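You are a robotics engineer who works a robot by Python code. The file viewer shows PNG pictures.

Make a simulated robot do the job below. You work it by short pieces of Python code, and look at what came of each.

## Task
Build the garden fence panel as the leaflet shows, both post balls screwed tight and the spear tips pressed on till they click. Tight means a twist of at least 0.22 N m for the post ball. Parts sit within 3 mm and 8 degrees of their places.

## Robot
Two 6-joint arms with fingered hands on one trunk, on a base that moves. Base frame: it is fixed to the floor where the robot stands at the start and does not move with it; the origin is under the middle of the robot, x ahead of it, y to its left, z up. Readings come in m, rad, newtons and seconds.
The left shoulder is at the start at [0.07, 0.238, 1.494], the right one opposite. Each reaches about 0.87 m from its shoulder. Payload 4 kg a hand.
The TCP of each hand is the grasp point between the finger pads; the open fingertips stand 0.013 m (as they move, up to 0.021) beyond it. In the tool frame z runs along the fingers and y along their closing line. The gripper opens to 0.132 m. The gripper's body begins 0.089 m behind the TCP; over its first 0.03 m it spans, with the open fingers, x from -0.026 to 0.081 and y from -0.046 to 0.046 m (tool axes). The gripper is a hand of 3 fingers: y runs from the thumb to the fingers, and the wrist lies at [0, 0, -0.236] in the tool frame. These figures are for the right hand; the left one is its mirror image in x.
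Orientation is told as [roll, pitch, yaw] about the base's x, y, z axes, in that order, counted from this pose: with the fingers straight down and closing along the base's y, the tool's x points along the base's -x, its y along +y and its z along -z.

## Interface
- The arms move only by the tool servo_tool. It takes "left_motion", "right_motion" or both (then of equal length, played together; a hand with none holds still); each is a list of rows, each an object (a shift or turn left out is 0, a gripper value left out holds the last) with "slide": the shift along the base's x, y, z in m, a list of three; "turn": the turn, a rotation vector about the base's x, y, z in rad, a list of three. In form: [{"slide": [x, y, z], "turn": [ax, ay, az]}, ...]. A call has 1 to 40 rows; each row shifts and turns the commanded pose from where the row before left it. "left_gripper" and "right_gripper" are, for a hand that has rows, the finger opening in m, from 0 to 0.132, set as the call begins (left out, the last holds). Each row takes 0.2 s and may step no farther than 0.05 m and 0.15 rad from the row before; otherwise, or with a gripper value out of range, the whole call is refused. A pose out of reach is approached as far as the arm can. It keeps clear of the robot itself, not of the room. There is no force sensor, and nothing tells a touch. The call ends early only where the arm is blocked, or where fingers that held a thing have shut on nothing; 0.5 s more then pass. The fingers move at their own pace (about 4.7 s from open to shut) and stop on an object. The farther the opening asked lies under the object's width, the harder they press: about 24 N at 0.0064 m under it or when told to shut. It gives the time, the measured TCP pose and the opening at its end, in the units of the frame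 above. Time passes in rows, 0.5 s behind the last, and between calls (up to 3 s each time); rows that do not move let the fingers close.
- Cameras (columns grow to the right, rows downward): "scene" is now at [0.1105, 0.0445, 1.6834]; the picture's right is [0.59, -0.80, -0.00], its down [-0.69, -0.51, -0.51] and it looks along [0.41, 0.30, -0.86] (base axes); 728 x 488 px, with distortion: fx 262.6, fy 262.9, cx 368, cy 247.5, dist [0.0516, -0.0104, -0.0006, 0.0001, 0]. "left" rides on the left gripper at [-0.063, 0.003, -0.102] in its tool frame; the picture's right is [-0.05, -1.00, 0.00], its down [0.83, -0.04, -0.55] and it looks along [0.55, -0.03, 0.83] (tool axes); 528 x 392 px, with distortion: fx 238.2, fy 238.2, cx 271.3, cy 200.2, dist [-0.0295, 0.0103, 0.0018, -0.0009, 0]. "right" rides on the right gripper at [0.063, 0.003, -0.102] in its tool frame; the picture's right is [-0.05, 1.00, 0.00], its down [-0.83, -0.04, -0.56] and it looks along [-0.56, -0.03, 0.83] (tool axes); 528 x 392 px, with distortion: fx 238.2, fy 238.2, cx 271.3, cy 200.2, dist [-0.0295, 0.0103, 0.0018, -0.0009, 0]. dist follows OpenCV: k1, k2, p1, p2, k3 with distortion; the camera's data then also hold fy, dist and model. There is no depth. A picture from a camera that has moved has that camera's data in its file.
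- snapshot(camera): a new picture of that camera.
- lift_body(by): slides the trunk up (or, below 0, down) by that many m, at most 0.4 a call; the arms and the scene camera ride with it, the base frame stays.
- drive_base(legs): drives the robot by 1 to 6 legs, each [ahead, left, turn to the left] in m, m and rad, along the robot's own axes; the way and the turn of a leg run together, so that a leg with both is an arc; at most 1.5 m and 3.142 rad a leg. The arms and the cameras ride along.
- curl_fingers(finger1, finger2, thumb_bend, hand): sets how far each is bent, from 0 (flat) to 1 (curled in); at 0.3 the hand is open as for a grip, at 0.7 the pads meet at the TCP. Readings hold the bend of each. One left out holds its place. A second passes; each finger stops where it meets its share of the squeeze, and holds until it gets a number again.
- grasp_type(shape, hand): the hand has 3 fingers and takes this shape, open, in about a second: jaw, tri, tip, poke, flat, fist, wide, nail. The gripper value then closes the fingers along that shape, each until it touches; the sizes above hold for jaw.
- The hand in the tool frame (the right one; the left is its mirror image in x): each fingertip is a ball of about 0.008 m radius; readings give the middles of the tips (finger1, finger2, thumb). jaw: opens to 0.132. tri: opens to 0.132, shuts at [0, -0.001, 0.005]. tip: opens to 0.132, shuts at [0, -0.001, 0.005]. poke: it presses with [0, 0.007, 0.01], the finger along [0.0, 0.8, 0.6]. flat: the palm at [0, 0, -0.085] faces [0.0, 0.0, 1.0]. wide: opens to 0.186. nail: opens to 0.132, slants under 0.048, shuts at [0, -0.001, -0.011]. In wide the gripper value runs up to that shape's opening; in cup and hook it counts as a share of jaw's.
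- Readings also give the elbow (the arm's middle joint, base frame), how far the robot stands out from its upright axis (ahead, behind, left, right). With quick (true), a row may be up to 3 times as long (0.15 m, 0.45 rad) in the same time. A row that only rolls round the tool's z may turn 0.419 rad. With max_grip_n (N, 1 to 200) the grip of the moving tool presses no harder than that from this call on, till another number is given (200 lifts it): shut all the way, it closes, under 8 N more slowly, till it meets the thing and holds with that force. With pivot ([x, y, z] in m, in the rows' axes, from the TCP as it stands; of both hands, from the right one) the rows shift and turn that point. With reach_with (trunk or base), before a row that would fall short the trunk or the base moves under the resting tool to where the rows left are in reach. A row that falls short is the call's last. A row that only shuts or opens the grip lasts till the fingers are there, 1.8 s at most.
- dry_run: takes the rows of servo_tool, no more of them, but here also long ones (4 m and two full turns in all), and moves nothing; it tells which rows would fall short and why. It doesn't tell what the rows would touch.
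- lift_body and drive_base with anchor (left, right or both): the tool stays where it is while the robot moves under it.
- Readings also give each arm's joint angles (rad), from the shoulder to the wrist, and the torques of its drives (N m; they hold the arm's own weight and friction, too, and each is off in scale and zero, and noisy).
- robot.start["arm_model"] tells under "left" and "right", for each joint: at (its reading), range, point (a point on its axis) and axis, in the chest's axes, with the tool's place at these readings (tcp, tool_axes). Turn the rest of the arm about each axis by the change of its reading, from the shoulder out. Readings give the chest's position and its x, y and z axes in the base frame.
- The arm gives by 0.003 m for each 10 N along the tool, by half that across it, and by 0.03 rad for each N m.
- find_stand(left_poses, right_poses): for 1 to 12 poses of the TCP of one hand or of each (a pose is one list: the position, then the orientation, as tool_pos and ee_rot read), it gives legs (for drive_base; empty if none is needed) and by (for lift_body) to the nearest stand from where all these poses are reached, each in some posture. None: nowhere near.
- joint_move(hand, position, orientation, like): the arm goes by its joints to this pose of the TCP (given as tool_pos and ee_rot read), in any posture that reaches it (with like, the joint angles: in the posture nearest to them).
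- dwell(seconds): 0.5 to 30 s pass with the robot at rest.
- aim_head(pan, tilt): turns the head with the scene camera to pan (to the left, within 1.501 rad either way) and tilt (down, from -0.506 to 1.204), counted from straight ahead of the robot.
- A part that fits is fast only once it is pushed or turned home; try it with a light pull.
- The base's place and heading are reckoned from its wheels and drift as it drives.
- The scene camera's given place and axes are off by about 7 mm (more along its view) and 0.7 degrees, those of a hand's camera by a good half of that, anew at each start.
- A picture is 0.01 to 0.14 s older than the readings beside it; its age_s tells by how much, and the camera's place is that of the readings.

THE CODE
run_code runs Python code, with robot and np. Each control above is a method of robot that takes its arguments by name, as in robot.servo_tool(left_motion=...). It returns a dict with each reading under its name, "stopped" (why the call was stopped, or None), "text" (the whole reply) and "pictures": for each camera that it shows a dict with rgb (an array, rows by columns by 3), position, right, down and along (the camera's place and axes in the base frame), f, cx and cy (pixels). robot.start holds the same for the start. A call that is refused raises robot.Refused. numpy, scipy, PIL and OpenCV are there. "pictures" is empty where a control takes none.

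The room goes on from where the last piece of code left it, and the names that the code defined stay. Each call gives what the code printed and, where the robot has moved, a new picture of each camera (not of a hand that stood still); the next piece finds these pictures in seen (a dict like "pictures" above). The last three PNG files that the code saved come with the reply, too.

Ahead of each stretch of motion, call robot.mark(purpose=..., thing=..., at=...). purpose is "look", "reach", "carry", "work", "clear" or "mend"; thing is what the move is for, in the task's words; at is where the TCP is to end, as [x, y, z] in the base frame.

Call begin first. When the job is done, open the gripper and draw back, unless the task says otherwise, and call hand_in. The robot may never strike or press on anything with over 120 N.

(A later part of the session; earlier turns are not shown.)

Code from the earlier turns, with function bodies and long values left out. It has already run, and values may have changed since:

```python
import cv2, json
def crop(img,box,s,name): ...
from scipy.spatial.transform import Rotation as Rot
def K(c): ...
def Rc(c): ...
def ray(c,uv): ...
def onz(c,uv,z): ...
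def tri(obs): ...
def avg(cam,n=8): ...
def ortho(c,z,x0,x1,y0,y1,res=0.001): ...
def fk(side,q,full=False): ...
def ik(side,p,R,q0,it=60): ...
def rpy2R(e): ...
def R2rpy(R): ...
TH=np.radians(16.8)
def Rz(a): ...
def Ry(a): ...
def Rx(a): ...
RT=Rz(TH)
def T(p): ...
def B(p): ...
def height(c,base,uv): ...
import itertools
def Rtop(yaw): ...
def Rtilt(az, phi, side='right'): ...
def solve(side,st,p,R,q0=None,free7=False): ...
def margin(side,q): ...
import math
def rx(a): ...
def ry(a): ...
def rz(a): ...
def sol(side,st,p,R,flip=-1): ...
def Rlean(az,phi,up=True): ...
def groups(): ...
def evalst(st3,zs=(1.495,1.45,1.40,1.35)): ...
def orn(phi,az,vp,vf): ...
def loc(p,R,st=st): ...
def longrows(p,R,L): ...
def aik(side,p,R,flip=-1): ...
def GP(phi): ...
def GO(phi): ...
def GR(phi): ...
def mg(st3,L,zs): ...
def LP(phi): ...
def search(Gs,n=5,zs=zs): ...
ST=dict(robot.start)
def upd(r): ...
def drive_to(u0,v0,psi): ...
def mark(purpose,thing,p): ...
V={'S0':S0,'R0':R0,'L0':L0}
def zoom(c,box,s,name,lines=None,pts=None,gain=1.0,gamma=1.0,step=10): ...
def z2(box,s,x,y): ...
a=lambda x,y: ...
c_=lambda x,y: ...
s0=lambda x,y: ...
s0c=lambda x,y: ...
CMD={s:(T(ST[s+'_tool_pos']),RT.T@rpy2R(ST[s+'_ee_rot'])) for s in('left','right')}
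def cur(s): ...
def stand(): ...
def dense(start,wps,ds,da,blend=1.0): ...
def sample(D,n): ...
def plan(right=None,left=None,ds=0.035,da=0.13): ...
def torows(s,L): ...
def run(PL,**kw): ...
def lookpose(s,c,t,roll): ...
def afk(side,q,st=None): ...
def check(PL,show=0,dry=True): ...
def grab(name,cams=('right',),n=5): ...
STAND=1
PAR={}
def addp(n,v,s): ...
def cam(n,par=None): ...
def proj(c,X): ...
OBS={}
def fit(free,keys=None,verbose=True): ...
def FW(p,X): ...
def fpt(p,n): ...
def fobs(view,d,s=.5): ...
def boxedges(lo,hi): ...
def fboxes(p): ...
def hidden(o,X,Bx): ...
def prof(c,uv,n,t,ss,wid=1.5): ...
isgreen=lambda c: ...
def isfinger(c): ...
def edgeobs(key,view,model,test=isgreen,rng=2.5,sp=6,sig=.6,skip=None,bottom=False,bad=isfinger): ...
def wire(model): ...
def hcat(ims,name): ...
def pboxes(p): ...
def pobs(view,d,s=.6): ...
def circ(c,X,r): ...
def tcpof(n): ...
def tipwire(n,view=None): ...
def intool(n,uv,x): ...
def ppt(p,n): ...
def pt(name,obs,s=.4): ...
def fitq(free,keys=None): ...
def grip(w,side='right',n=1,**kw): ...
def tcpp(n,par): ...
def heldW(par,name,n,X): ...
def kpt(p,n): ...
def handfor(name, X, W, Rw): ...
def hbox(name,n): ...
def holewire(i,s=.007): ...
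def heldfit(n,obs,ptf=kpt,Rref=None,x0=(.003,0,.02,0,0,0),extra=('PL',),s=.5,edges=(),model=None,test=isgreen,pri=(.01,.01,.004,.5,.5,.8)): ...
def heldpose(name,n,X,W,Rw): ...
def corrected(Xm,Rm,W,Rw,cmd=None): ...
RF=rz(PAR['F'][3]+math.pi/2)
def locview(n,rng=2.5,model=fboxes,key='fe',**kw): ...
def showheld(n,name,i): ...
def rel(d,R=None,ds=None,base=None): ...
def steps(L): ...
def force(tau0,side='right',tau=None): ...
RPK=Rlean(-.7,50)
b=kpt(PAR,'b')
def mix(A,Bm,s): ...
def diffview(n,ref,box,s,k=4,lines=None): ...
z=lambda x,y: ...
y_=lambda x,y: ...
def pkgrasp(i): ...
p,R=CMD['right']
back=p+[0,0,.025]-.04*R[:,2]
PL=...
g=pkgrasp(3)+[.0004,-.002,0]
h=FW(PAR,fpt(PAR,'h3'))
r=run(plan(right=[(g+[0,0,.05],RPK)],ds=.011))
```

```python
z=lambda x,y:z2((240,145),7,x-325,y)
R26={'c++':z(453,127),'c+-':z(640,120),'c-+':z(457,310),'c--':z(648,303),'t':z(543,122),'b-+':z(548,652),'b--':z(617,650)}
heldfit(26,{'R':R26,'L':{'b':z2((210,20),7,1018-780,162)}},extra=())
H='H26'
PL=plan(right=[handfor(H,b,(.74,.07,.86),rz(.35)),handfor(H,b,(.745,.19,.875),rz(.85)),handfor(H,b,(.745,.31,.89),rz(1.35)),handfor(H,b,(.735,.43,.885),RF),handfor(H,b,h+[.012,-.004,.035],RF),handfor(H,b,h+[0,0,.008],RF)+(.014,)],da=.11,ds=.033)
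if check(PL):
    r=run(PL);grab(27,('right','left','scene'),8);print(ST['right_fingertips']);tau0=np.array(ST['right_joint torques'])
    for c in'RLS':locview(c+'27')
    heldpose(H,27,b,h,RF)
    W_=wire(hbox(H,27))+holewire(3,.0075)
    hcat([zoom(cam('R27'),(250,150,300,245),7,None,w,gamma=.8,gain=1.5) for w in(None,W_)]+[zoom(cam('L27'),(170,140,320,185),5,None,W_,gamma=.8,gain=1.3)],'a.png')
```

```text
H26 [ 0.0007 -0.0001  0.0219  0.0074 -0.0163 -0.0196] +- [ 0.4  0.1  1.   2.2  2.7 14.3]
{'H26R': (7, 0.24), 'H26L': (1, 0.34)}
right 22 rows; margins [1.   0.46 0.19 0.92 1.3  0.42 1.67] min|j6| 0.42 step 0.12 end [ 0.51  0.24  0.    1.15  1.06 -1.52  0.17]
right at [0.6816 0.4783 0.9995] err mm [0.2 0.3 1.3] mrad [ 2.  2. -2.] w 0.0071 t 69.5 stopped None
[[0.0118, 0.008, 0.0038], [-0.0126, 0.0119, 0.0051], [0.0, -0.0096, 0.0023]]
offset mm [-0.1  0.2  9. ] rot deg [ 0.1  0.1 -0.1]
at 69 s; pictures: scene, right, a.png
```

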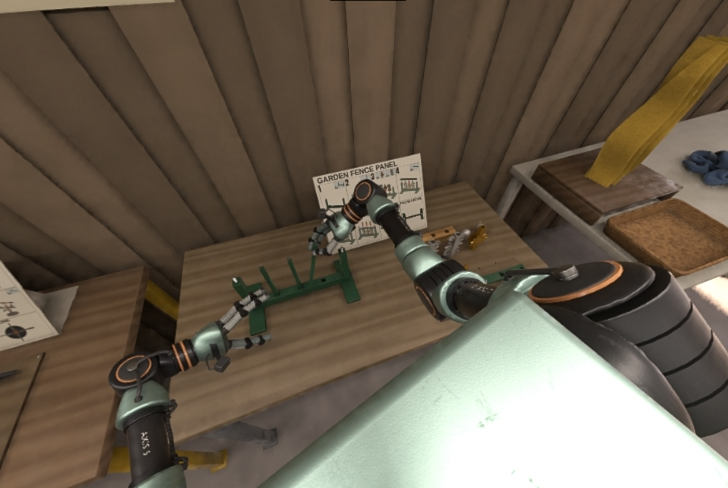

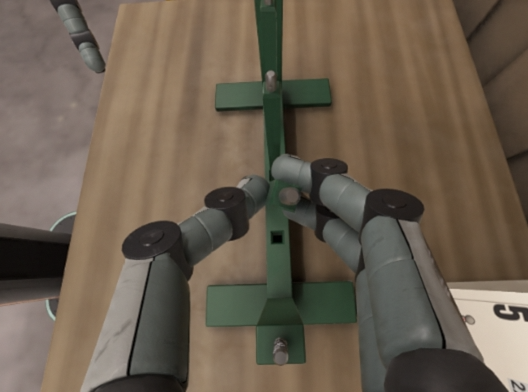

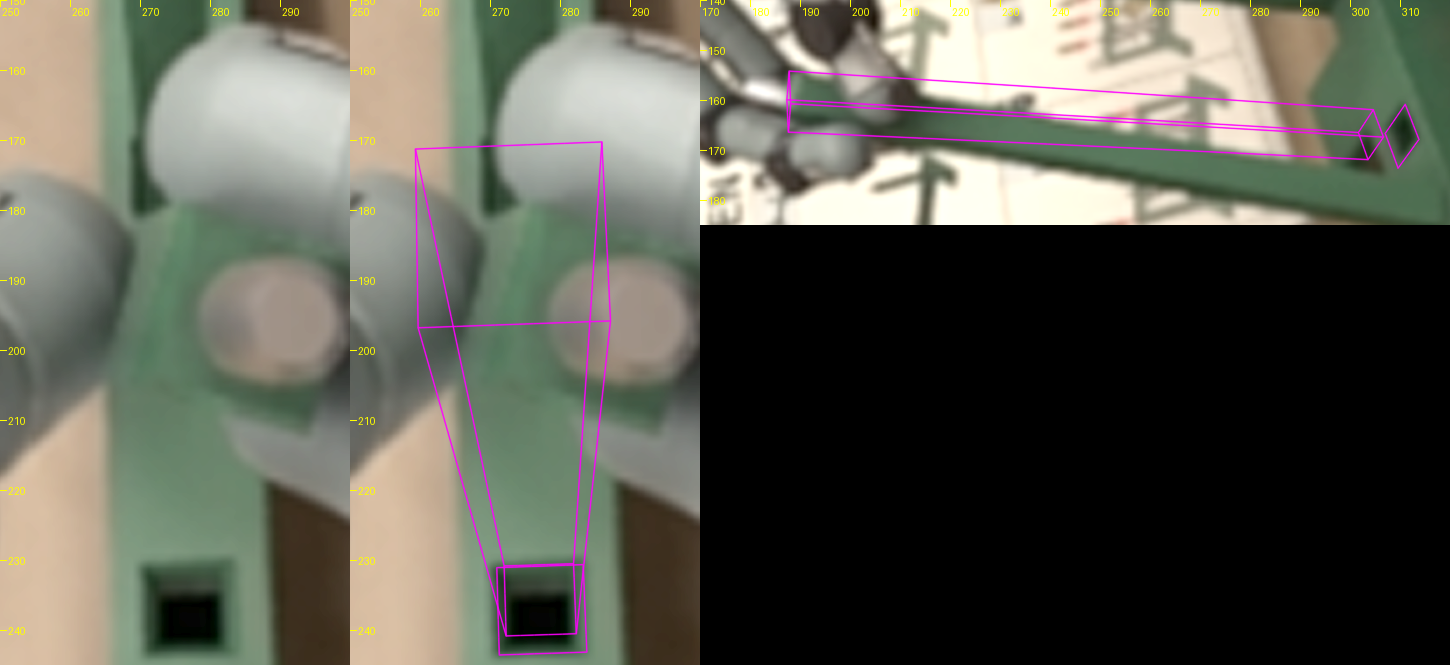

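```python
z=lambda x,y:z2((250,150),7,x,y)
R27={'c++':z(178,203),'c-+':z(128,384),'c--':z(309,437),'t':z(295,320)}
W_=wire(hbox('H20',27))
hcat([diffview('L27','L23',(280,160,340,200),10,3),zoom(cam('L27'),(280,160,340,200),10,None,W_,gamma=.8,gain=1.5),diffview('S27','S23',(300,250,325,295),9,3)],'a.png')
```

```text
at 69 s; pictures: a.png
```

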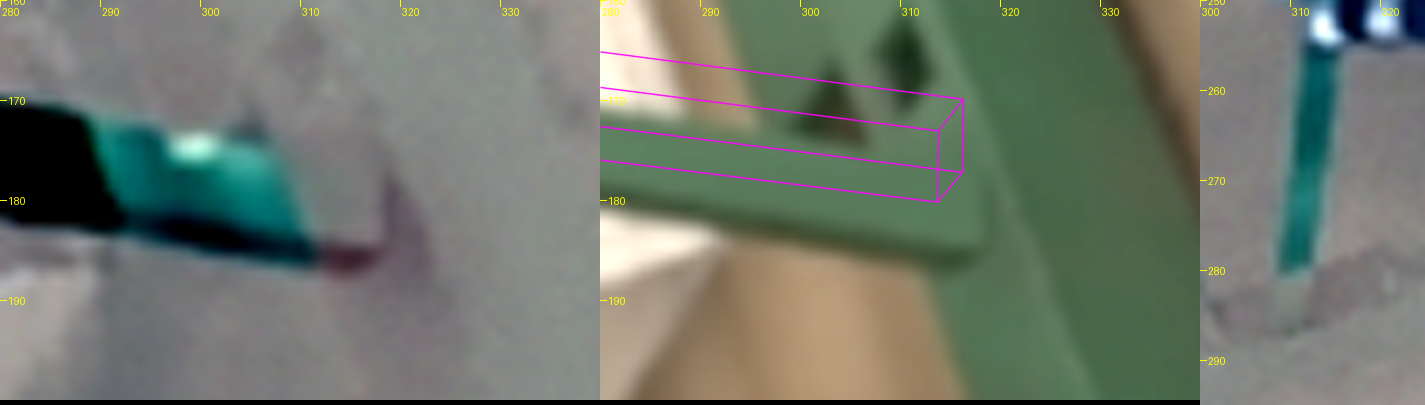

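```python
heldfit(27,{'R':R27,'L':{'b++':(318.3,184.7),'b+-':(316,187.3),'b-+':(318.3,176.5),'t':(179.3,158)},'S':{'b':(310.3,284.5)}},x0=PAR['H20'],edges='LS',extra=())
Xm,Rm=heldpose('H27',27,b,h,RF)
PL=plan(right=[corrected(Xm,Rm,h+[0,0,.012],RF)],da=.07)
if check(PL):
    r=run(PL);grab(28,('right','left','scene'),8);print(ST['right_fingertips']);tau0=np.array(ST['right_joint torques'])
    for c in'RLS':locview(c+'28')
    heldpose('H27',28,b,h,RF)
    W_=wire(hbox('H27',28))+holewire(3,.0075)
    hcat([zoom(cam('R28'),(235,165,310,225),8,None,w,gamma=.8,gain=1.5) for w in(None,W_)],'a.png')
    hcat([zoom(cam('L28'),(170,140,320,185),6,None,W_,gamma=.8,gain=1.3),diffview('L28','L23',(285,150,320,180),10,3),diffview('S28','S23',(305,250,335,290),9,3,W_)],'b.png')
```

```text
H27 [-0.0049 -0.005   0.019   0.1955 -0.2843 -0.3089] +- [ 0.2  0.1  0.5  7.3  4.9 16. ]
{'H27R': (4, 0.27), 'H27L': (4, 0.42), 'H27S': (1, 1.54), 'heL27': (17, 0.19), 'heS27': (11, 0.23)}
offset mm [-21.   48.2  16.1] rot deg [ 15.6  10.6 -16.7]
right 8 rows; margins [1.67 0.39 0.51 1.12 1.83 0.31 2.85] min|j6| 1.53 step 0.05 end [ 0.59  0.15  0.    1.2   0.71 -1.7  -0.06]
right at [0.6802 0.4782 1.0031] err mm [0.3 1.3 0.1] mrad [-2.  3.  1.] w 0.0059 t 72.1 stopped None
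[[0.0118, 0.008, 0.0038], [-0.0126, 0.0119, 0.0051], [0.0, -0.0096, 0.0023]]
offset mm [-0.4 -0.3 11.9] rot deg [-0.2  0.1  0.1]
at 72 s; pictures: scene, right, a.png, b.png
```

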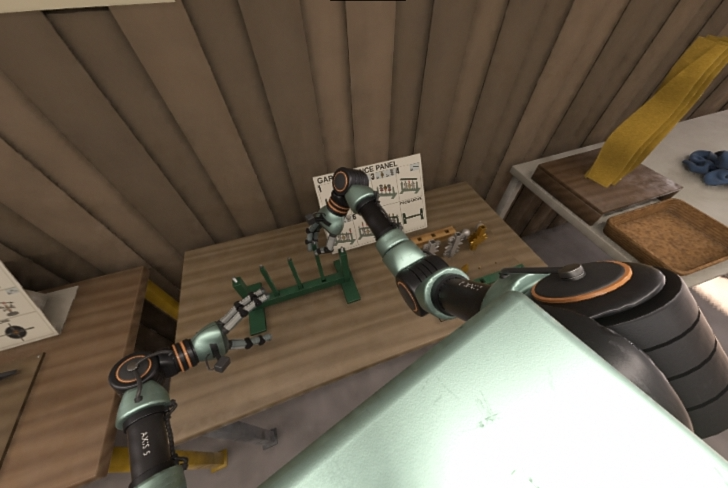

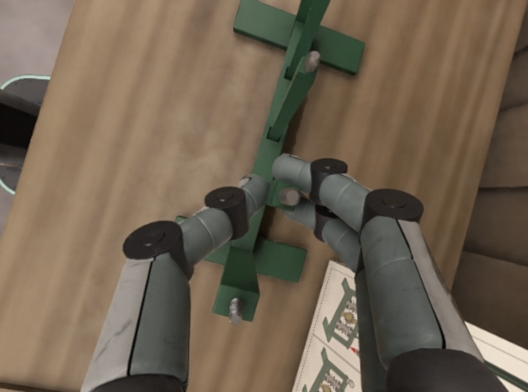

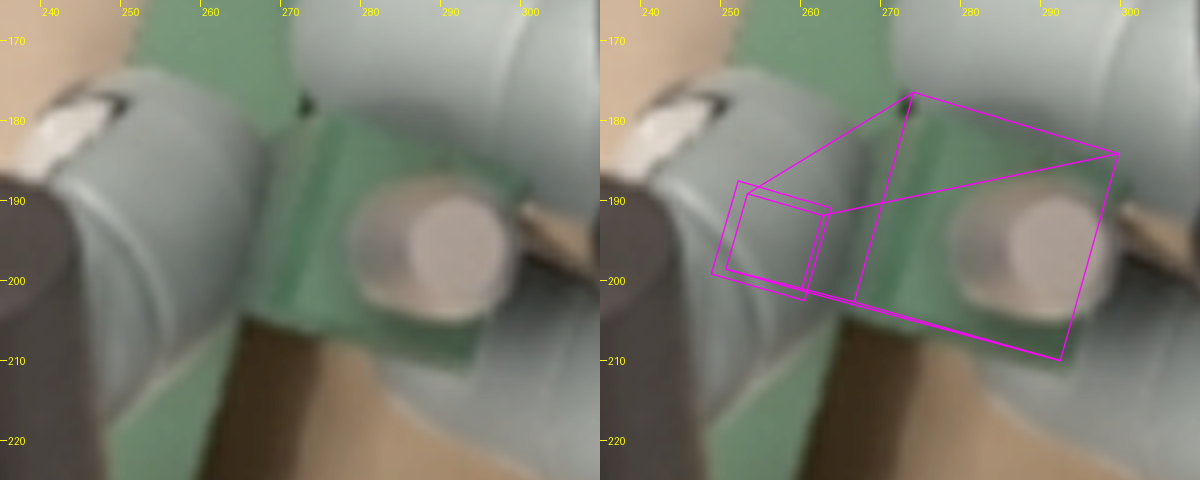

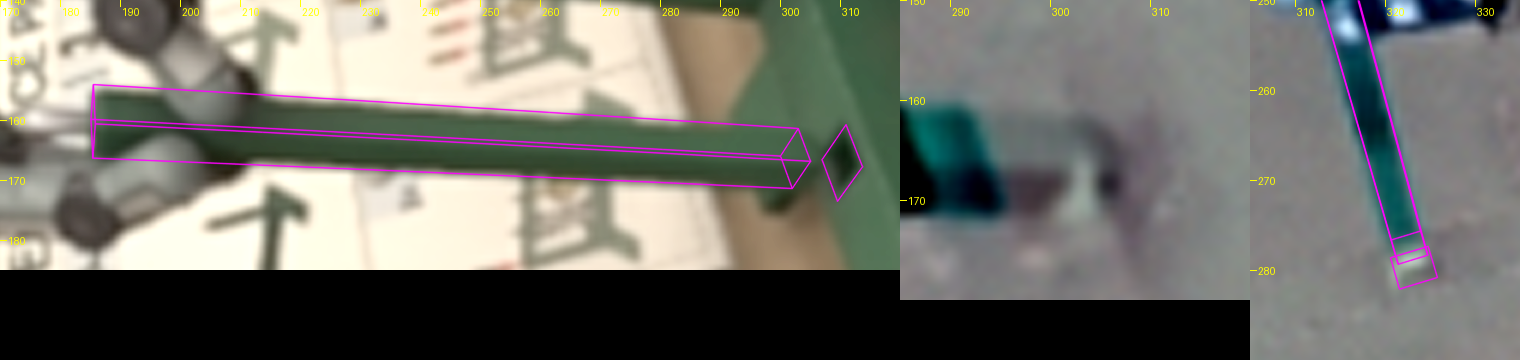

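```python
z=lambda x,y:z2((235,165),8,x,y)
heldfit(28,{'R':{'c++':z(318,112),'c-+':z(265,318),'c--':z(468,376),'t':z(456,248)}},x0=PAR['H27'],edges='LS',extra=(),pri=(.01,.01,.001,.5,.5,.8))
Xm,Rm=heldpose('H28',28,b,h,RF)
if np.abs((Xm-h)[:2]).max()<.004:
    w=corrected(Xm,Rm,h+[0,0,.004],RF)
    r=run({'right':[rel((0,0,d*1e-3),base=w) for d in(4,0,-3,-6,-9)]});f=force(tau0);print(f)
    grab(29,('right','left','scene'));print(ST['right_fingertips'])
    for c in'RLS':locview(c+'29')
    heldpose('H28',29,b,h,RF)
    W_=wire(hbox('H28',29))+holewire(3,.0075)
    hcat([zoom(cam('L29'),(180,140,325,185),6,None,W_,gamma=.8,gain=1.3),zoom(cam('L29'),(295,152,322,180),12,None,gamma=.8,gain=1.7),zoom(cam('S29'),(312,268,334,290),12,None,gamma=.8,gain=1.7)],'a.png')
```

```text
H28 [-0.0057 -0.0054  0.0184  0.1998 -0.3013 -0.2984] +- [ 0.3  0.1  0.8  6.2  6.  17.7]
{'H28R': (4, 0.37), 'heL28': (17, 0.2), 'heS28': (11, 0.13)}
offset mm [-1.2  1.7 11.7] rot deg [0.6 0.5 0.8]
right at [0.6788 0.4779 0.986 ] err mm [-0.7  0.7 -0.4] mrad [-2.  9. -3.] w 0.0054 t 73.6 stopped None
[ 0.1 -0.6  0.7]
[[0.0117, 0.0087, 0.0047], [-0.0126, 0.0119, 0.0051], [0.0, -0.0096, 0.0023]]
offset mm [-2.3  0.4 -6.2] rot deg [ 0.1  0.3 -0.2]
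at 74 s; pictures: scene, right, a.png
```

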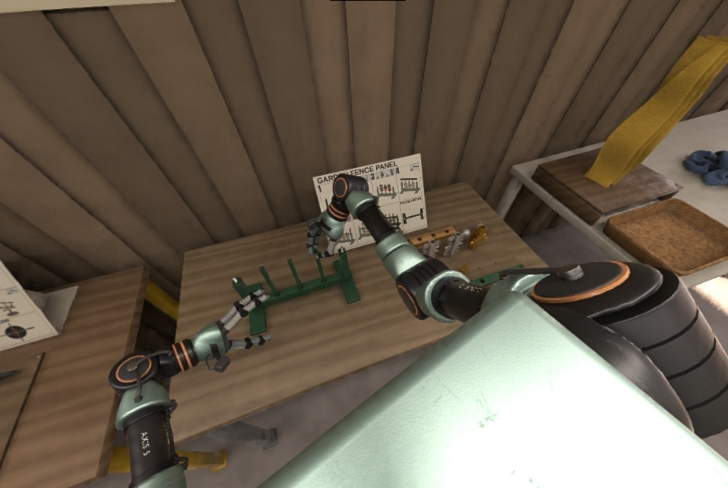

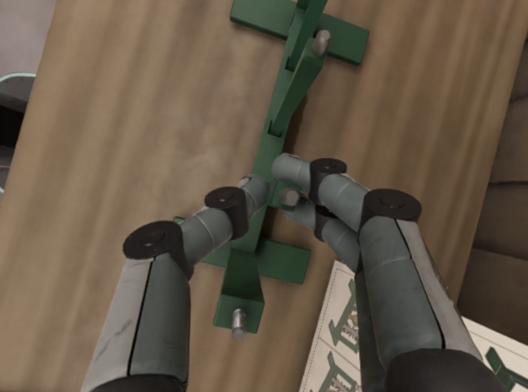

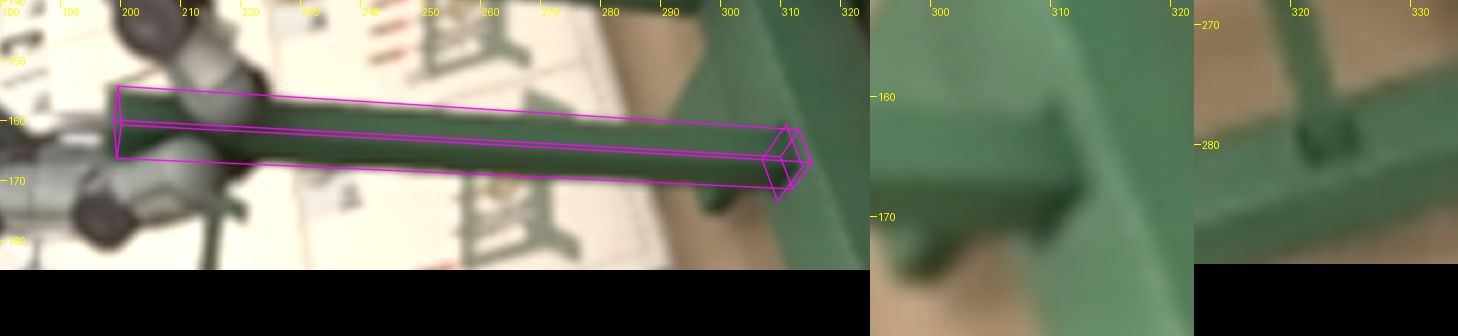

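```python
r=run(steps([(.7,0,-5),(1,0,-11),(1,0,-17),(1,0,-21),(1,0,-24)]));print(force(tau0))
grab(30,('right','left'));print(ST['right_fingertips'])
for c in'RL':locview(c+'30')
heldpose('H28',30,b,h,RF)
zoom(cam('R4'),(220,240,380,385),5,'a.png',gamma=.8)
hcat([zoom(cam('R15'),(165,265,375,392),4,None,gamma=.8),zoom(cam('R4'),(455,180,528,290),5,None,gamma=.8)],'b.png')
hcat([zoom(cam('R5'),(210,295,325,380),5,None,gamma=.8),zoom(cam('R16'),(270,295,375,380),5,None,gamma=.8),zoom(cam('R16'),(470,315,528,380),5,None,gamma=.8)],'c.png')
```

```text
right at [0.681  0.4781 0.963 ] err mm [0.6 0.9 0.6] mrad [-4.  1. -2.] w 0.0054 t 74.8 stopped None
[0.4 0.2 2.3]
[[0.0117, 0.0087, 0.0047], [-0.0126, 0.0119, 0.0051], [0.0, -0.0096, 0.0023]]
offset mm [  2.  -0. -29.] rot deg [-0.1 -0.1 -0.2]
at 75 s; pictures: scene, right, a.png, b.png, c.png
```

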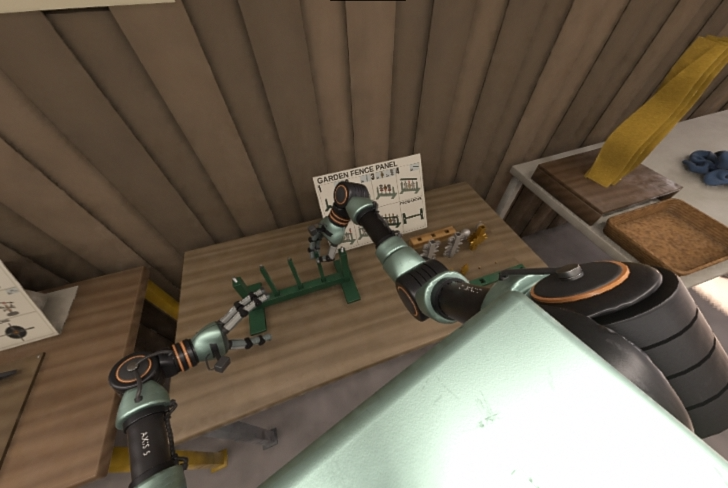

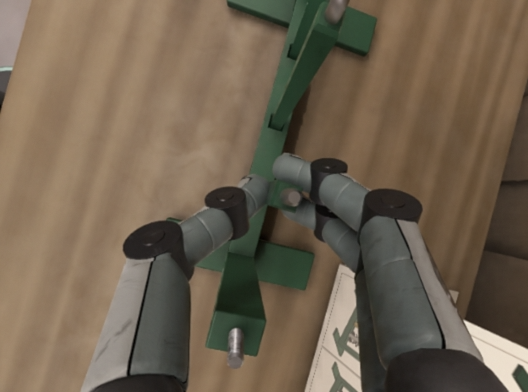

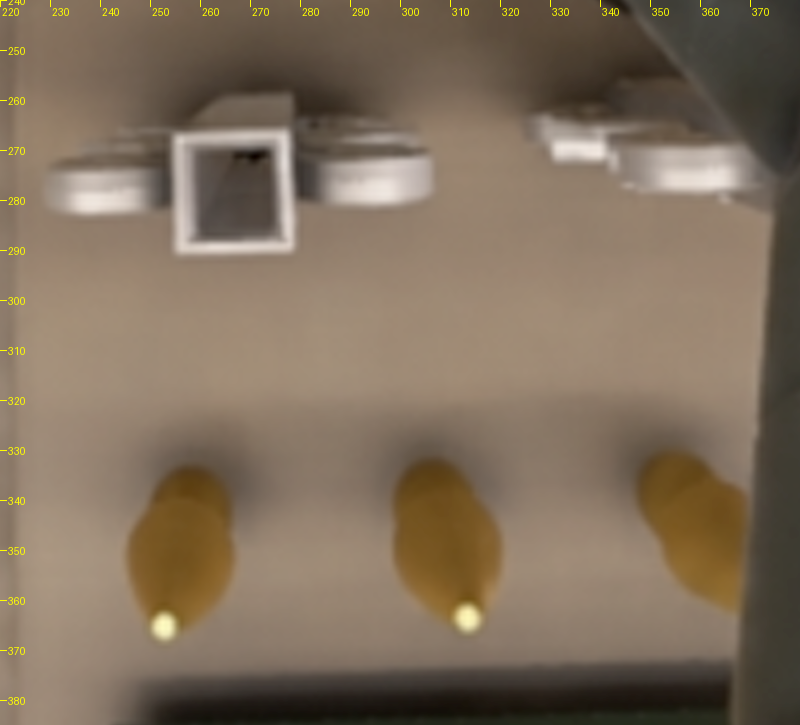

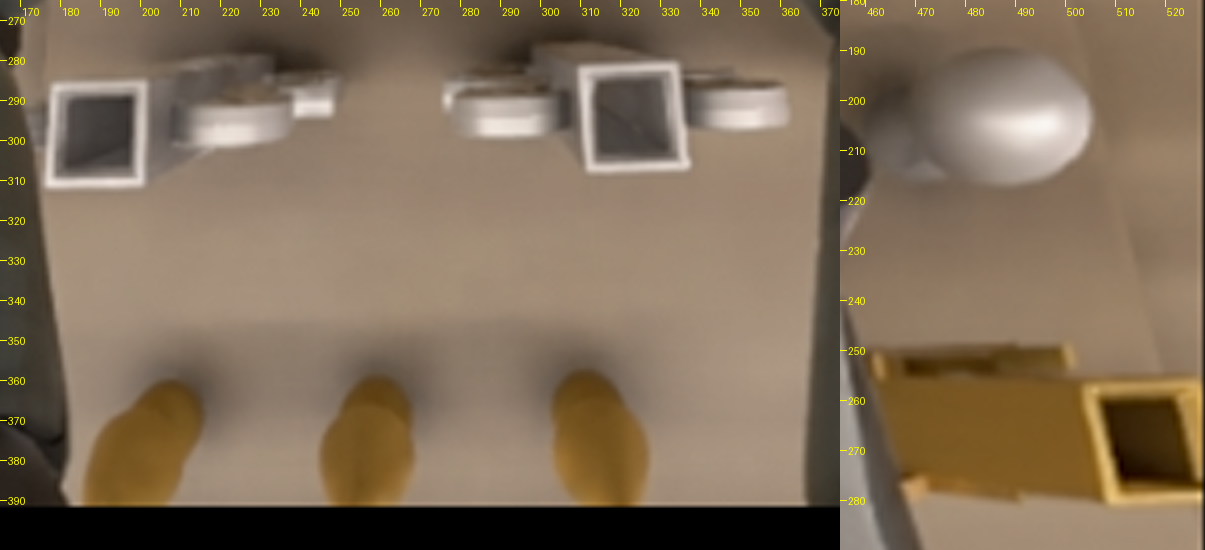

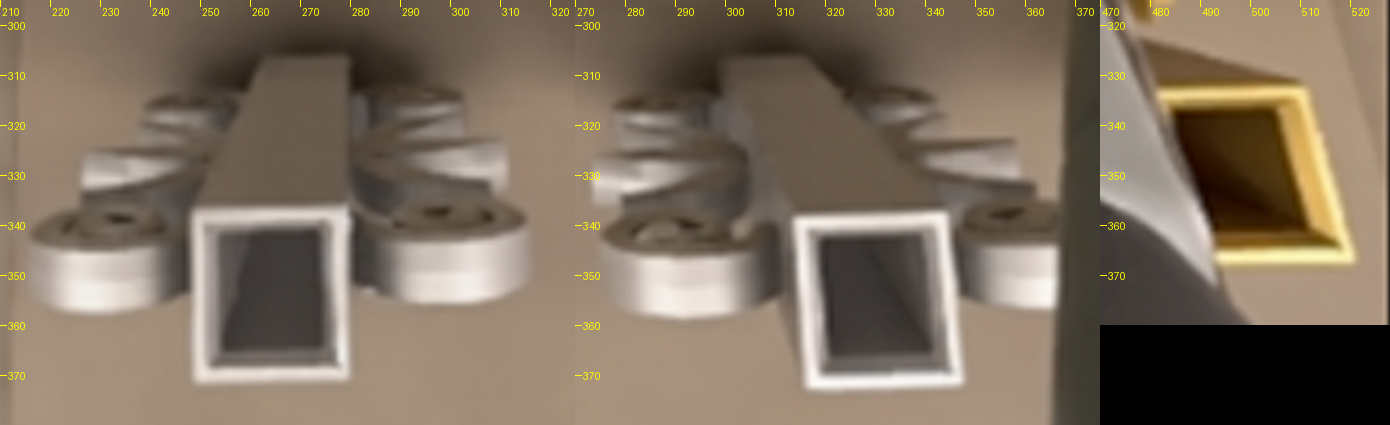

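```python
addp('O1',[.64,.087,0],.05);addp('O2',[.64,-.01,0],.05);addp('O3',[.64,-.11,0],.05);addp('Od',[.01,.915,.789],.02)
def opt(p,n):
    w,zt,zb=p['Od'];o=p['O'+n[0]];return rz(o[2])@np.array([w*(1 if n[2]=='+' else -1),w*(1 if n[3]=='+' else -1),zt if n[1]=='t' else zb])+[o[0],o[1],0]
def gobs(key,view,f,d,s=.45): OBS[key+view]=(view,lambda p,ns=list(d):np.array([f(p,n) for n in ns]),np.array(list(d.values()),float),None,s)
z=lambda x,y:z2((220,240),5,x,y);y_=lambda x,y:z2((455,180),5,x-840,y)
gobs('o','R4',opt,{'1t++':z(173,133),'1t+-':z(291,129),'1t--':z(294,252),'1t-+':z(176,255),'3t++':y_(1082,381),'3t-+':y_(1107,503)})
z=lambda x,y:z2((165,265),4,x,y)
gobs('o','R15',opt,{'1t++':z(51,83),'1t+-':z(147,80),'1t--':z(145,185),'1t-+':z(45,188),'2t++':z(578,66),'2t+-':z(679,61),'2t--':z(690,169),'2t-+':z(587,172)})
z=lambda x,y:z2((210,295),5,x,y)
gobs('o','R5',opt,{'1t++':z(192,208),'1t+-':z(350,204),'1t--':z(350,379),'1t-+':z(194,383),'1b++':z(257,56),'1b+-':z(349,54)})
z=lambda x,y:z2((270,295),5,x-575,y);y_=lambda x,y:z2((470,315),5,x-1100,y)
gobs('o','R16',opt,{'2t++':z(793,214),'2t+-':z(948,211),'2t--':z(964,385),'2t-+':z(805,391),'3t+-':y_(1308,86),'3t--':y_(1357,263)})
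z=lambda x,y:z2((180,0),6,x,y)
gobs('o','L3',opt,{'1b-+':z(627,205),'1t-+':z(316,110)},1.)
for v in('R5','R15'): locview(v)
ks=[k for k in OBS if k[0]=='o' or k in('feR4','feR5','feR15','feL3','ppR4','ppL3')]
fit(['O1','O2','O3','Od','noise'],ks)
hcat([zoom(cam('R7'),(420,200,528,345),5,None,gamma=.8),zoom(cam('R5'),(440,195,528,275),5,None,gamma=.8),zoom(cam('R16'),(440,195,500,275),5,None,gamma=.8)],'a.png')
hcat([zoom(cam('R2'),(170,335,240,392),8,None,gamma=.8),zoom(cam('L2'),(90,110,190,200),8,None,gamma=.8)],'b.png')
```

```text
O1 [ 0.6406  0.0903 -0.0125] +- [0.2 0.2 6.7]
O2 [ 0.6393 -0.0104 -0.0135] +- [0.3 0.4 7.7]
O3 [ 0.6378 -0.1106 -0.0329] +- [ 0.3  1.  13.4]
Od [0.0094 0.9117 0.7888] +- [0.1 1.1 2.1]
{'feL3': (75, 0.22), 'ppL3': (9, 0.27), 'ppR4': (7, 0.35), 'feR4': (22, 0.36), 'oR4': (6, 0.19), 'oR15': (8, 0.18), 'oR5': (6, 0.56), 'oR16': (6, 0.25), 'oL3': (2, 0.99), 'feR5': (8, 0.42), 'feR15': (4, 0.28)}
at 75 s; pictures: a.png, b.png
```

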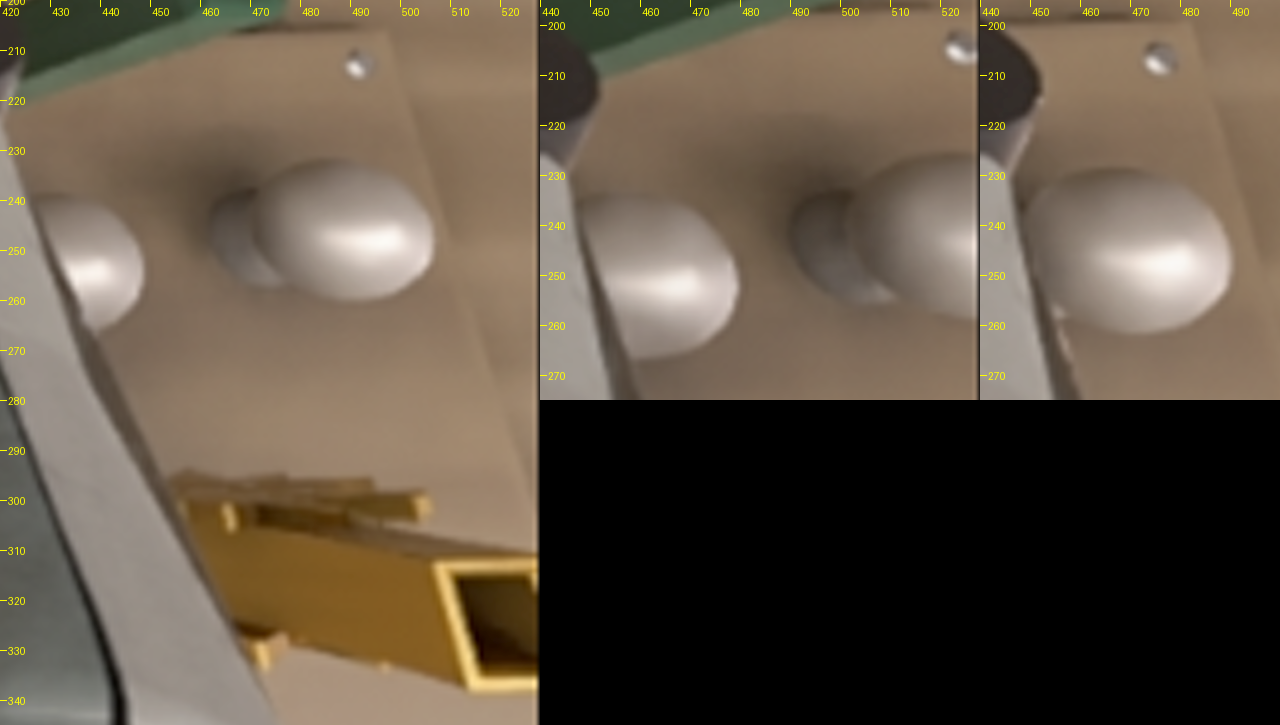

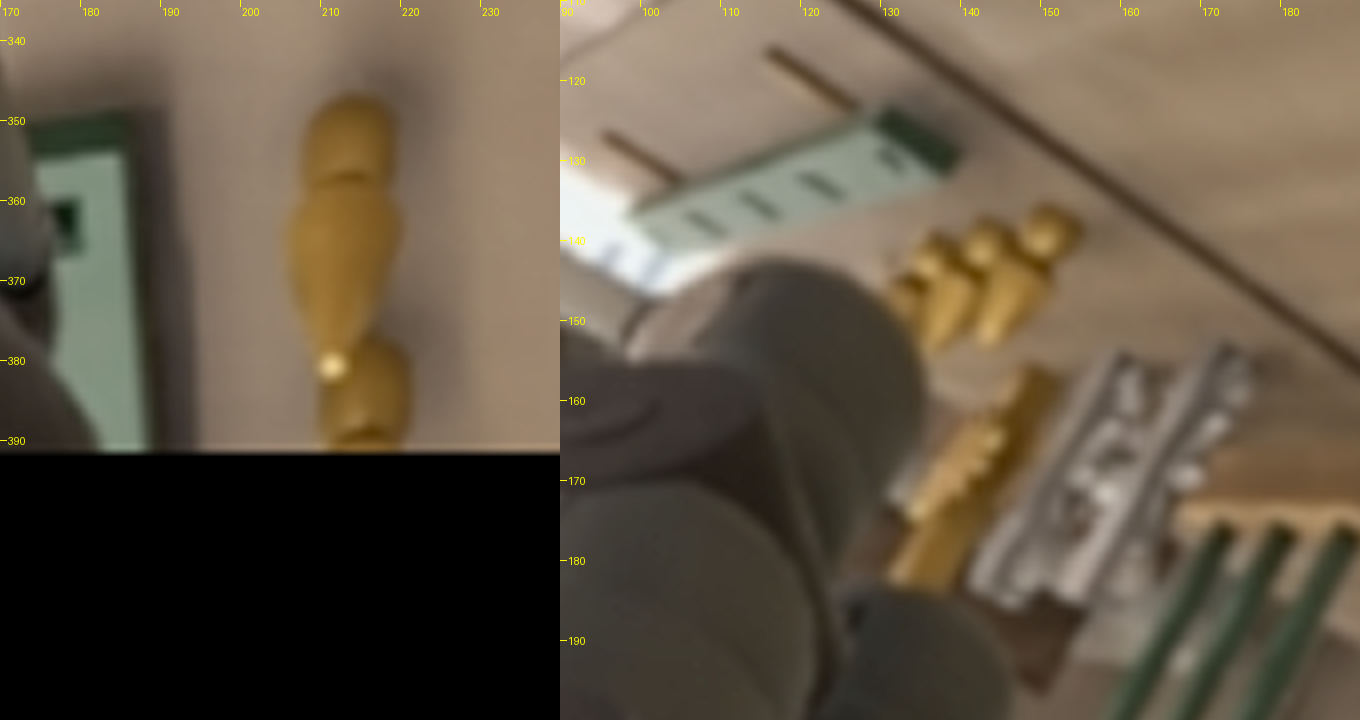

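```python
def tr(d): 
    X,e=tri([(cam(v),uv) for v,uv in d.items()]);print(X,e);return X
SP1=tr({'R4':z2((220,240),5,164,626),'R2':z2((170,335),8,332,367),'L2':z2((90,110),8,989-560,340)})
print(onz(cam('R4'),z2((220,240),5,467,617),SP1[2]))
BF=tr({'R4':z2((455,180),5,1001-840,117),'R7':z2((420,200),5,344,229),'R16':z2((440,195),5,1126-980,250),'R18':(440.5,249.5)})
print(onz(cam('R26'),(333.5,257.5),BF[2]))
RL1=tr({'R2':z2((170,335),8,60,227),'L2':z2((90,110),8,891-560,158),'S1':z2((390,190),7,358,729)})
for uv in[(644,632),(914,543)]:print(onz(cam('S1'),z2((390,190),7,*uv),RL1[2]))
def search(Gs,n=5,zs=(1.495,1.46,1.42,1.38,1.34),U=np.arange(.0,.2,.02),Vs=np.arange(.26,.56,.02),Hs=range(15,50,5)):
    res=[]
    for st in itertools.product(U,Vs,Hs):
        o=[]
        for L in Gs:
            o.append(mg(st,L,zs))
            if o[-1][0]<-0.02:break
        res.append((min(v[0] for v in o)+(0 if len(o)==len(Gs) else -1),st,o))
    res.sort(key=lambda x:-x[0])
    for r_ in res[:n]:print('   ',r_[0],np.round(r_[1],3),r_[2])
R=Rlean(90,20)
plS=[((.682,v,z),R) for v in(.479,.638) for z in(.92,1.095)];plG=[((.682,.559,z),R) for z in(.94,1.118)]
pkS=[((.64,v,z),R) for v in(.09,-.01) for z in(.88,.91)];pkG=[((.638,-.11,z),R) for z in(.9,.93)]
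rl=[((.682,.559,z),R) for z in(.96,1.02)]+[((.495,-.043,z),R) for z in(.81,.86)]
print('silver one height');search([plS+pkS],3)
print('silver+rail, sun own');search([plS+plG+pkS,rl,pkG],3)
print('free heights');search([plS+plG,pkS,pkG,rl],4)
print('sun alone');search([plG+pkG],3)
```

```text
[0.5513 0.1115 0.8483] [0.001, 0.0017, 0.002]
[0.5496 0.0516 0.8483]
[ 0.7045 -0.1902  0.8076] [0.0006, 0.0003, 0.0006, 0.0006]
[ 0.6987 -0.1108  0.8076]
[0.4932 0.1165 0.8093] [0.0008, 0.0011, 0.0003]
[ 0.4913 -0.0446  0.8093]
[ 0.4883 -0.2046  0.8093]
silver one height
    0.17 [ 0.12  0.38 40.  ] [(0.17, 1.495)]
    0.16 [ 0.1   0.34 45.  ] [(0.16, 1.495)]
    0.16 [ 0.1   0.36 45.  ] [(0.16, 1.495)]
silver+rail, sun own
    0.09 [ 0.12  0.36 40.  ] [(0.15, 1.495), (0.12, 1.495), (0.09, 1.46)]
    0.07 [ 0.1   0.34 45.  ] [(0.16, 1.495), (0.08, 1.495), (0.07, 1.46)]
    0.06 [ 0.12  0.36 35.  ] [(0.06, 1.495), (0.15, 1.495), (0.1, 1.46)]
free heights
    0.1 [ 0.1   0.34 40.  ] [(0.12, 1.46), (0.21, 1.495), (0.1, 1.46), (0.15, 1.495)]
    0.1 [ 0.12  0.32 40.  ] [(0.11, 1.46), (0.18, 1.495), (0.14, 1.495), (0.1, 1.495)]
    0.09 [ 0.08  0.32 45.  ] [(0.12, 1.46), (0.2, 1.495), (0.09, 1.46), (0.11, 1.495)]
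    0.09 [ 0.12  0.36 40.  ] [(0.15, 1.495), (0.2, 1.495), (0.09, 1.46), (0.12, 1.495)]
sun alone
    0.15 [ 0.1   0.28 40.  ] [(0.15, 1.495)]
    0.15 [ 0.1  0.3 40. ] [(0.15, 1.495)]
    0.15 [ 0.12  0.3  40.  ] [(0.15, 1.495)]
at 75 s; pictures: none, as the robot has not moved
```

```python
RO=Rlean(89.25,20)
def line(pts,R,n=4): return [(np.array(a)+(np.array(b_)-a)*s,R) for a,b_ in zip(pts[:-1],pts[1:]) for s in np.linspace(0,1,n)]
paths={'o1':line([(.64,.075,.94),(.64,.09,.88),(.64,.09,.905),(.72,.24,.95),(.745,.39,1.075),(.72,.5,1.105),(.682,.638,1.10),(.682,.638,.92)],RO),
'o2':line([(.64,-.025,.94),(.64,-.01,.88),(.64,-.01,.905),(.72,.24,.95),(.745,.39,1.075),(.682,.479,1.10),(.682,.479,.92)],RO),
'sun':line([(.638,-.12,.935),(.638,-.11,.90),(.638,-.11,.925),(.68,.05,.93),(.72,.24,.97),(.745,.39,1.09),(.682,.559,1.12),(.682,.559,.94)],RO),
'rail':line([(.491,-.06,.86),(.491,-.044,.81),(.491,-.044,.85),(.53,.15,.89),(.6,.36,.98),(.63,.5,1.03),(.682,.559,1.02),(.682,.559,.96)],RO)}
for st in[(.125,.33,40),(.11,.32,40),(.10,.30,40),(.12,.34,36),(.11,.33,37),(.10,.32,37)]:
    print(st,{k:[mg(st,L,(zc,))[0] for zc in(1.495,1.47)] for k,L in paths.items()})
```

```text
(0.125, 0.33, 40) {'o1': [0.03, -0.12], 'o2': [-0.03, -0.27], 'sun': [0.11, -0.08], 'rail': [0.09, -0.05]}
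(0.11, 0.32, 40) {'o1': [-0.02, -0.07], 'o2': [0.06, -0.22], 'sun': [0.1, 0.03], 'rail': [0.11, -0.03]}
(0.1, 0.3, 40) {'o1': [-0.17, -0.06], 'o2': [0.06, -0.2], 'sun': [0.15, 0.05], 'rail': [0.13, -0.01]}
(0.12, 0.34, 36) {'o1': [0.01, -0.02], 'o2': [0.08, -0.14], 'sun': [0.07, 0.07], 'rail': [0.13, 0.02]}
(0.11, 0.33, 37) {'o1': [-0.06, -0.01], 'o2': [0.09, -0.13], 'sun': [0.07, 0.08], 'rail': [0.15, 0.03]}
(0.1, 0.32, 37) {'o1': [-0.15, -0.05], 'o2': [0.1, -0.09], 'sun': [0.07, 0.09], 'rail': [0.16, 0.05]}
at 75 s; pictures: none, as the robot has not moved
```

```python
paths['o1']=line([(.64,.075,.94),(.64,.09,.897),(.64,.09,.92),(.73,.24,.955),(.745,.39,1.075),(.72,.52,1.11),(.682,.638,1.113),(.682,.638,.935)],RO)
paths['o2']=line([(.64,-.02,.93),(.64,-.01,.89),(.64,-.01,.912),(.69,.08,.92),(.73,.24,.95),(.745,.39,1.075),(.682,.479,1.105),(.682,.479,.93)],RO)
res=[]
for st in itertools.product(np.arange(.09,.14,.01),np.arange(.31,.38,.01),(36,38,40,42)):
    o=[mg(st,L,(1.495,))[0] for L in paths.values()];res.append((min(o),np.round(st,3).tolist(),o))
res.sort(reverse=True)
for r_ in res[:8]:print(r_)
mid=((.67,.20,.965),RO)
for st in[stand(),stand()[:3]+(1.495,),(.115,.335,39,1.495)]:print(*sol('right',st,*mid))
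```

```text
(0.08, [0.12, 0.33, 38.0], [0.08, 0.1, 0.11, 0.13])
(0.06, [0.13, 0.33, 38.0], [0.06, 0.09, 0.14, 0.1])
(0.06, [0.12, 0.34, 38.0], [0.07, 0.11, 0.06, 0.14])
(0.06, [0.12, 0.34, 36.0], [0.06, 0.13, 0.07, 0.13])
(0.05, [0.13, 0.34, 38.0], [0.05, 0.09, 0.1, 0.11])
(0.05, [0.13, 0.32, 38.0], [0.05, 0.08, 0.12, 0.1])
(0.05, [0.13, 0.31, 40.0], [0.05, 0.06, 0.11, 0.07])
(0.05, [0.12, 0.32, 40.0], [0.05, 0.08, 0.13, 0.09])
[ 0.4518  0.6352  0.      1.123   0.9152 -1.648   0.022 ] [1.6037 0.8357 0.4775 1.088  1.9471 0.3591 2.98  ]
[ 0.5136  0.5345  0.      0.7897  0.8173 -1.4421 -0.1725] [1.6655 0.7536 0.1588 0.7548 2.045  0.565  2.8295]
[-0.4983  1.0431  0.      1.6607  1.3208 -0.8939  0.6084] [0.6537 1.2131 0.272  0.8526 1.5415 1.1133 2.3936]
at 75 s; pictures: none, as the robot has not moved
```

```python
mark('clear','picket',CMD['right'][0]+[0,0,.09])
r=run(steps([(0,0,1),(0,0,1.5),(0,0,1.5),(0,0,1.5)]),right_gripper=0.042)
def lift(by,anchor=None):
    z0=ST['trunk travel left (down, up)'][0]
    r=upd(robot.lift_body(by=by,**({'anchor':anchor} if anchor else {})));print('lift',r['stopped'],r['trunk travel left (down, up)'],r['chest position'])
    for s in CMD:
        if anchor not in(s,'both'): CMD[s]=(CMD[s][0]+[0,0,by],CMD[s][1])
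        print(s,np.round((cur(s)[0]-CMD[s][0])*1e3,1))
if r['right_width']>.028:
    print(ST['trunk travel left (down, up)'])
    lift(min(.09,ST['trunk travel left (down, up)'][1]))
    PL=plan(right=[((.675,.35,1.04),Rlean(92,27)),mid],ds=.04)
    if check(PL):
        mark('reach','silver scroll ornament',(.6406,.09,.897))
        r=run(PL);grab(31,('right','left','scene'))
```

```text
right at [0.6812 0.4783 0.9627] err mm [ 0.8  1.1 -1.2] mrad [-4.  2. -2.] w 0.0419 t 76.1 stopped None
[-0.85, 0.09]
lift None [-0.94, 0.0] [-0.1, 0.5007, 1.4937]
left [-1.2  0.2  2.4]
right [ 1.1  2.2 -1. ]
right 9 rows; margins [1.63 0.4  0.16 0.76 2.04 0.37 2.83] min|j6| 1.45 step 0.1 end [ 0.51  0.54  0.    0.79  0.82 -1.45 -0.17]
right at [0.6705 0.2012 0.965 ] err mm [0.5 1.2 0. ] mrad [-2.  7. -5.] w 0.0427 t 80.6 stopped None
at 81 s; pictures: scene, right, left
```

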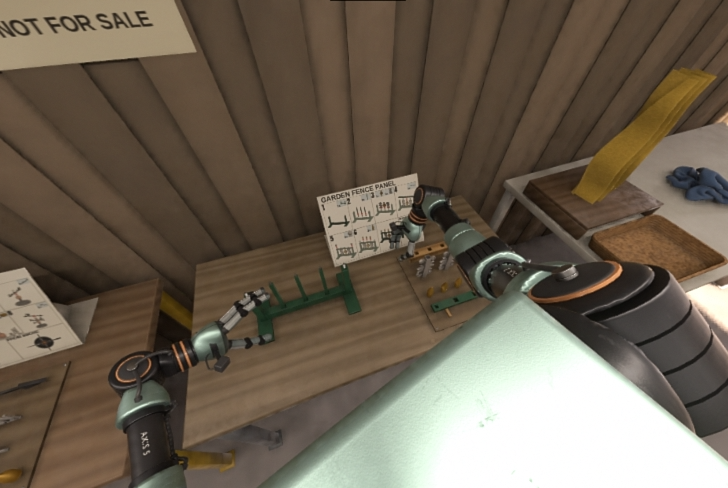

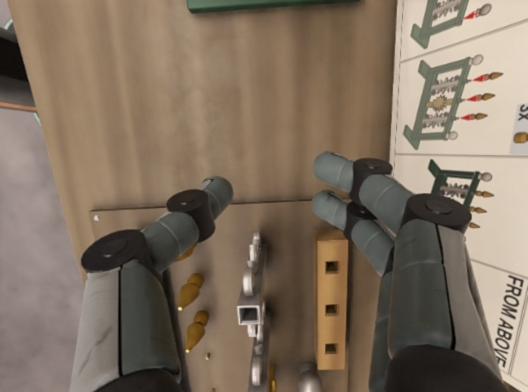

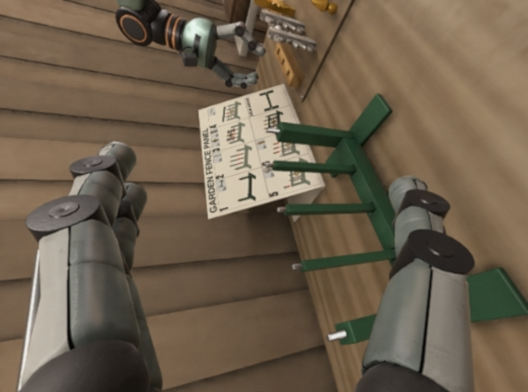

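```python
def drive_to(u0,v0,psi,anchor=None):
    global STAND
    x,y,h=ST['robot x, y, heading'];g=B((u0,v0,0));th=TH+math.radians(psi)-h
    D=(rz(-h)@(g-[x,y,0]))[:2]
    if abs(th)>1e-4: D=np.linalg.solve(np.array([[math.sin(th),-(1-math.cos(th))],[1-math.cos(th),math.sin(th)]])/th,D)
    r=upd(robot.drive_base(legs=[[float(D[0]),float(D[1]),float(th)]],**({'anchor':anchor} if anchor else {})));STAND+=1
    print('drive',D,th,r['stopped'],np.round(stand(),3),r['t'])
    for s in CMD: CMD[s]=cur(s);print(s,CMD[s][0])
    return r
r=drive_to(.12,.33,38.5,'right');grab(32,('right','left','scene'))
```

```text
drive [-0.0125 -0.1937] 0.43016707635286433 None [ 0.124  0.329 37.23   1.494] 85.0
left [0.4979 0.6452 1.0856]
right [0.6695 0.1954 0.9638]
at 85 s; pictures: scene, right, left
```

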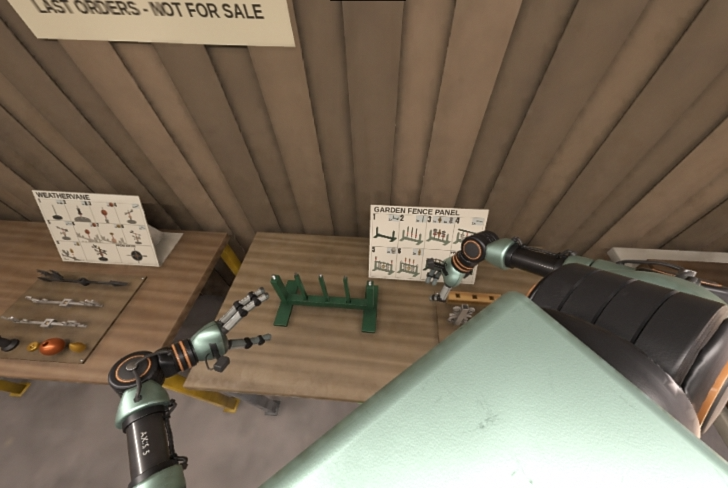

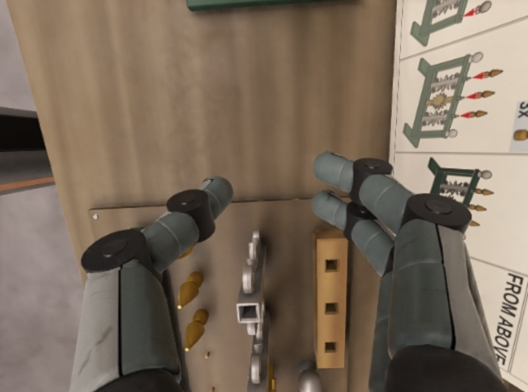

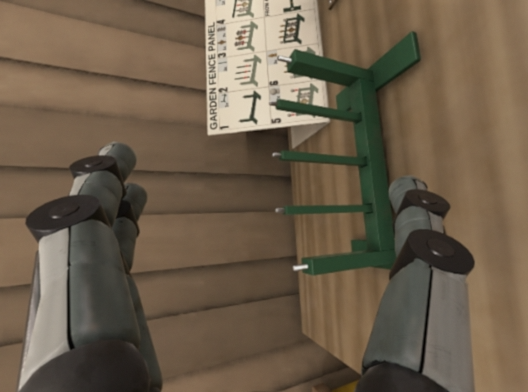

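```python
SW={0:(np.eye(3),np.zeros(3)),1:(np.eye(3),np.zeros(3)),2:(np.eye(3),np.zeros(3))}
def cam(n,par=None):
    par=par or PAR;c=V[n];R=Rot.from_matrix(RT.T@Rc(c)).as_matrix() if '_R' not in c else c['_R'];c['_R']=R
    E,t=SW[c['stand']];R=E@R;p=E@T(c['position'])+t;d=par[c['cam']];p=p+R@d[:3];R=R@cv2.Rodrigues(d[3:])[0]
    if 'n'+n in par:
        e=par['n'+n];E=cv2.Rodrigues(e[3:])[0];o=c['tcp'][0] if 'tcp' in c else p;p=o+E@(p-o)+e[:3];R=E@R
    if 'st%d'%c['stand'] in par:
        e=par['st%d'%c['stand']];E=rz(e[2]);o=np.array([.65,.3,0]);p=o+E@(p-o)+[e[0],e[1],0];R=E@R
    return dict(position=p,right=R[:,0],down=R[:,1],along=R[:,2],f=c['f'],fy=c['fy'],cx=c['cx'],cy=c['cy'],dist=c['dist'],rgb=c['rgb'])
def cur(s):
    E,t=SW[STAND];return E@T(ST[s+'_tool_pos'])+t,E@RT.T@rpy2R(ST[s+'_ee_rot'])
def stand():
    E,t=SW[STAND];p=E@T(ST['chest position'])+t;return (p[0],p[1],math.degrees(ST['robot x, y, heading'][2]-TH+math.atan2(E[1,0],E[0,0])),p[2])
def toB(p): E,t=SW[STAND];return B(E.T@(np.array(p,float)-t))
def torows(s,L):
    p,R=CMD[s];Q=RT@SW[STAND][0].T;return longrows(toB(p),Q@R,[(toB(w[0]),Q@w[1]) for w in L])
def mark(purpose,thing,p): robot.mark(purpose=purpose,thing=thing,at=[float(x) for x in toB(p)])
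def freeze():
    e=PAR.pop('st%d'%STAND);D=rz(e[2]);o=np.array([.65,.3,0]);d=o-D@o+[e[0],e[1],0];E,t=SW[STAND];SW[STAND]=(D@E,D@t+d)
    for c in V.values():
        if c['stand']==STAND and 'tcp' in c: c['tcp']=(D@c['tcp'][0]+d,D@c['tcp'][1])
    for s in CMD: CMD[s]=(D@CMD[s][0]+d,D@CMD[s][1])
def drive_to(u0,v0,psi,anchor=None):
    global STAND
    E=SW[STAND][0];x,y,h=ST['robot x, y, heading'];g=toB((u0,v0,0));th=TH+math.radians(psi)-math.atan2(E[1,0],E[0,0])-h
    D=(rz(-h)@(g-[x,y,0]))[:2]
    if abs(th)>1e-4: D=np.linalg.solve(np.array([[math.sin(th),-(1-math.cos(th))],[1-math.cos(th),math.sin(th)]])/th,D)
    r=upd(robot.drive_base(legs=[[float(D[0]),float(D[1]),float(th)]],**({'anchor':anchor} if anchor else {})));SW[STAND+1]=SW[STAND];STAND+=1
    print('drive',D,th,r['stopped'],np.round(stand(),3),r['t'])
    for s in CMD: CMD[s]=cur(s);print(s,CMD[s][0])
    return r
def owire(i): return [[opt(PAR,'%d%s%s'%(i,l,k)) for k in('++','+-','--','-+','++')] for l in'tb']
hcat([zoom(cam('R32'),(225,195,360,370),4,None,owire(1),[ppt(PAR,'b%d'%i) for i in(1,2,3)],gamma=.8),zoom(cam('L32'),(260,20,430,285),3,None,wire(fboxes),gamma=.8,step=20),zoom(cam('S32'),(260,265,390,340),4,None,wire(fboxes),gamma=.8,step=20)],'a.png')
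```

```text
at 85 s; pictures: a.png
```

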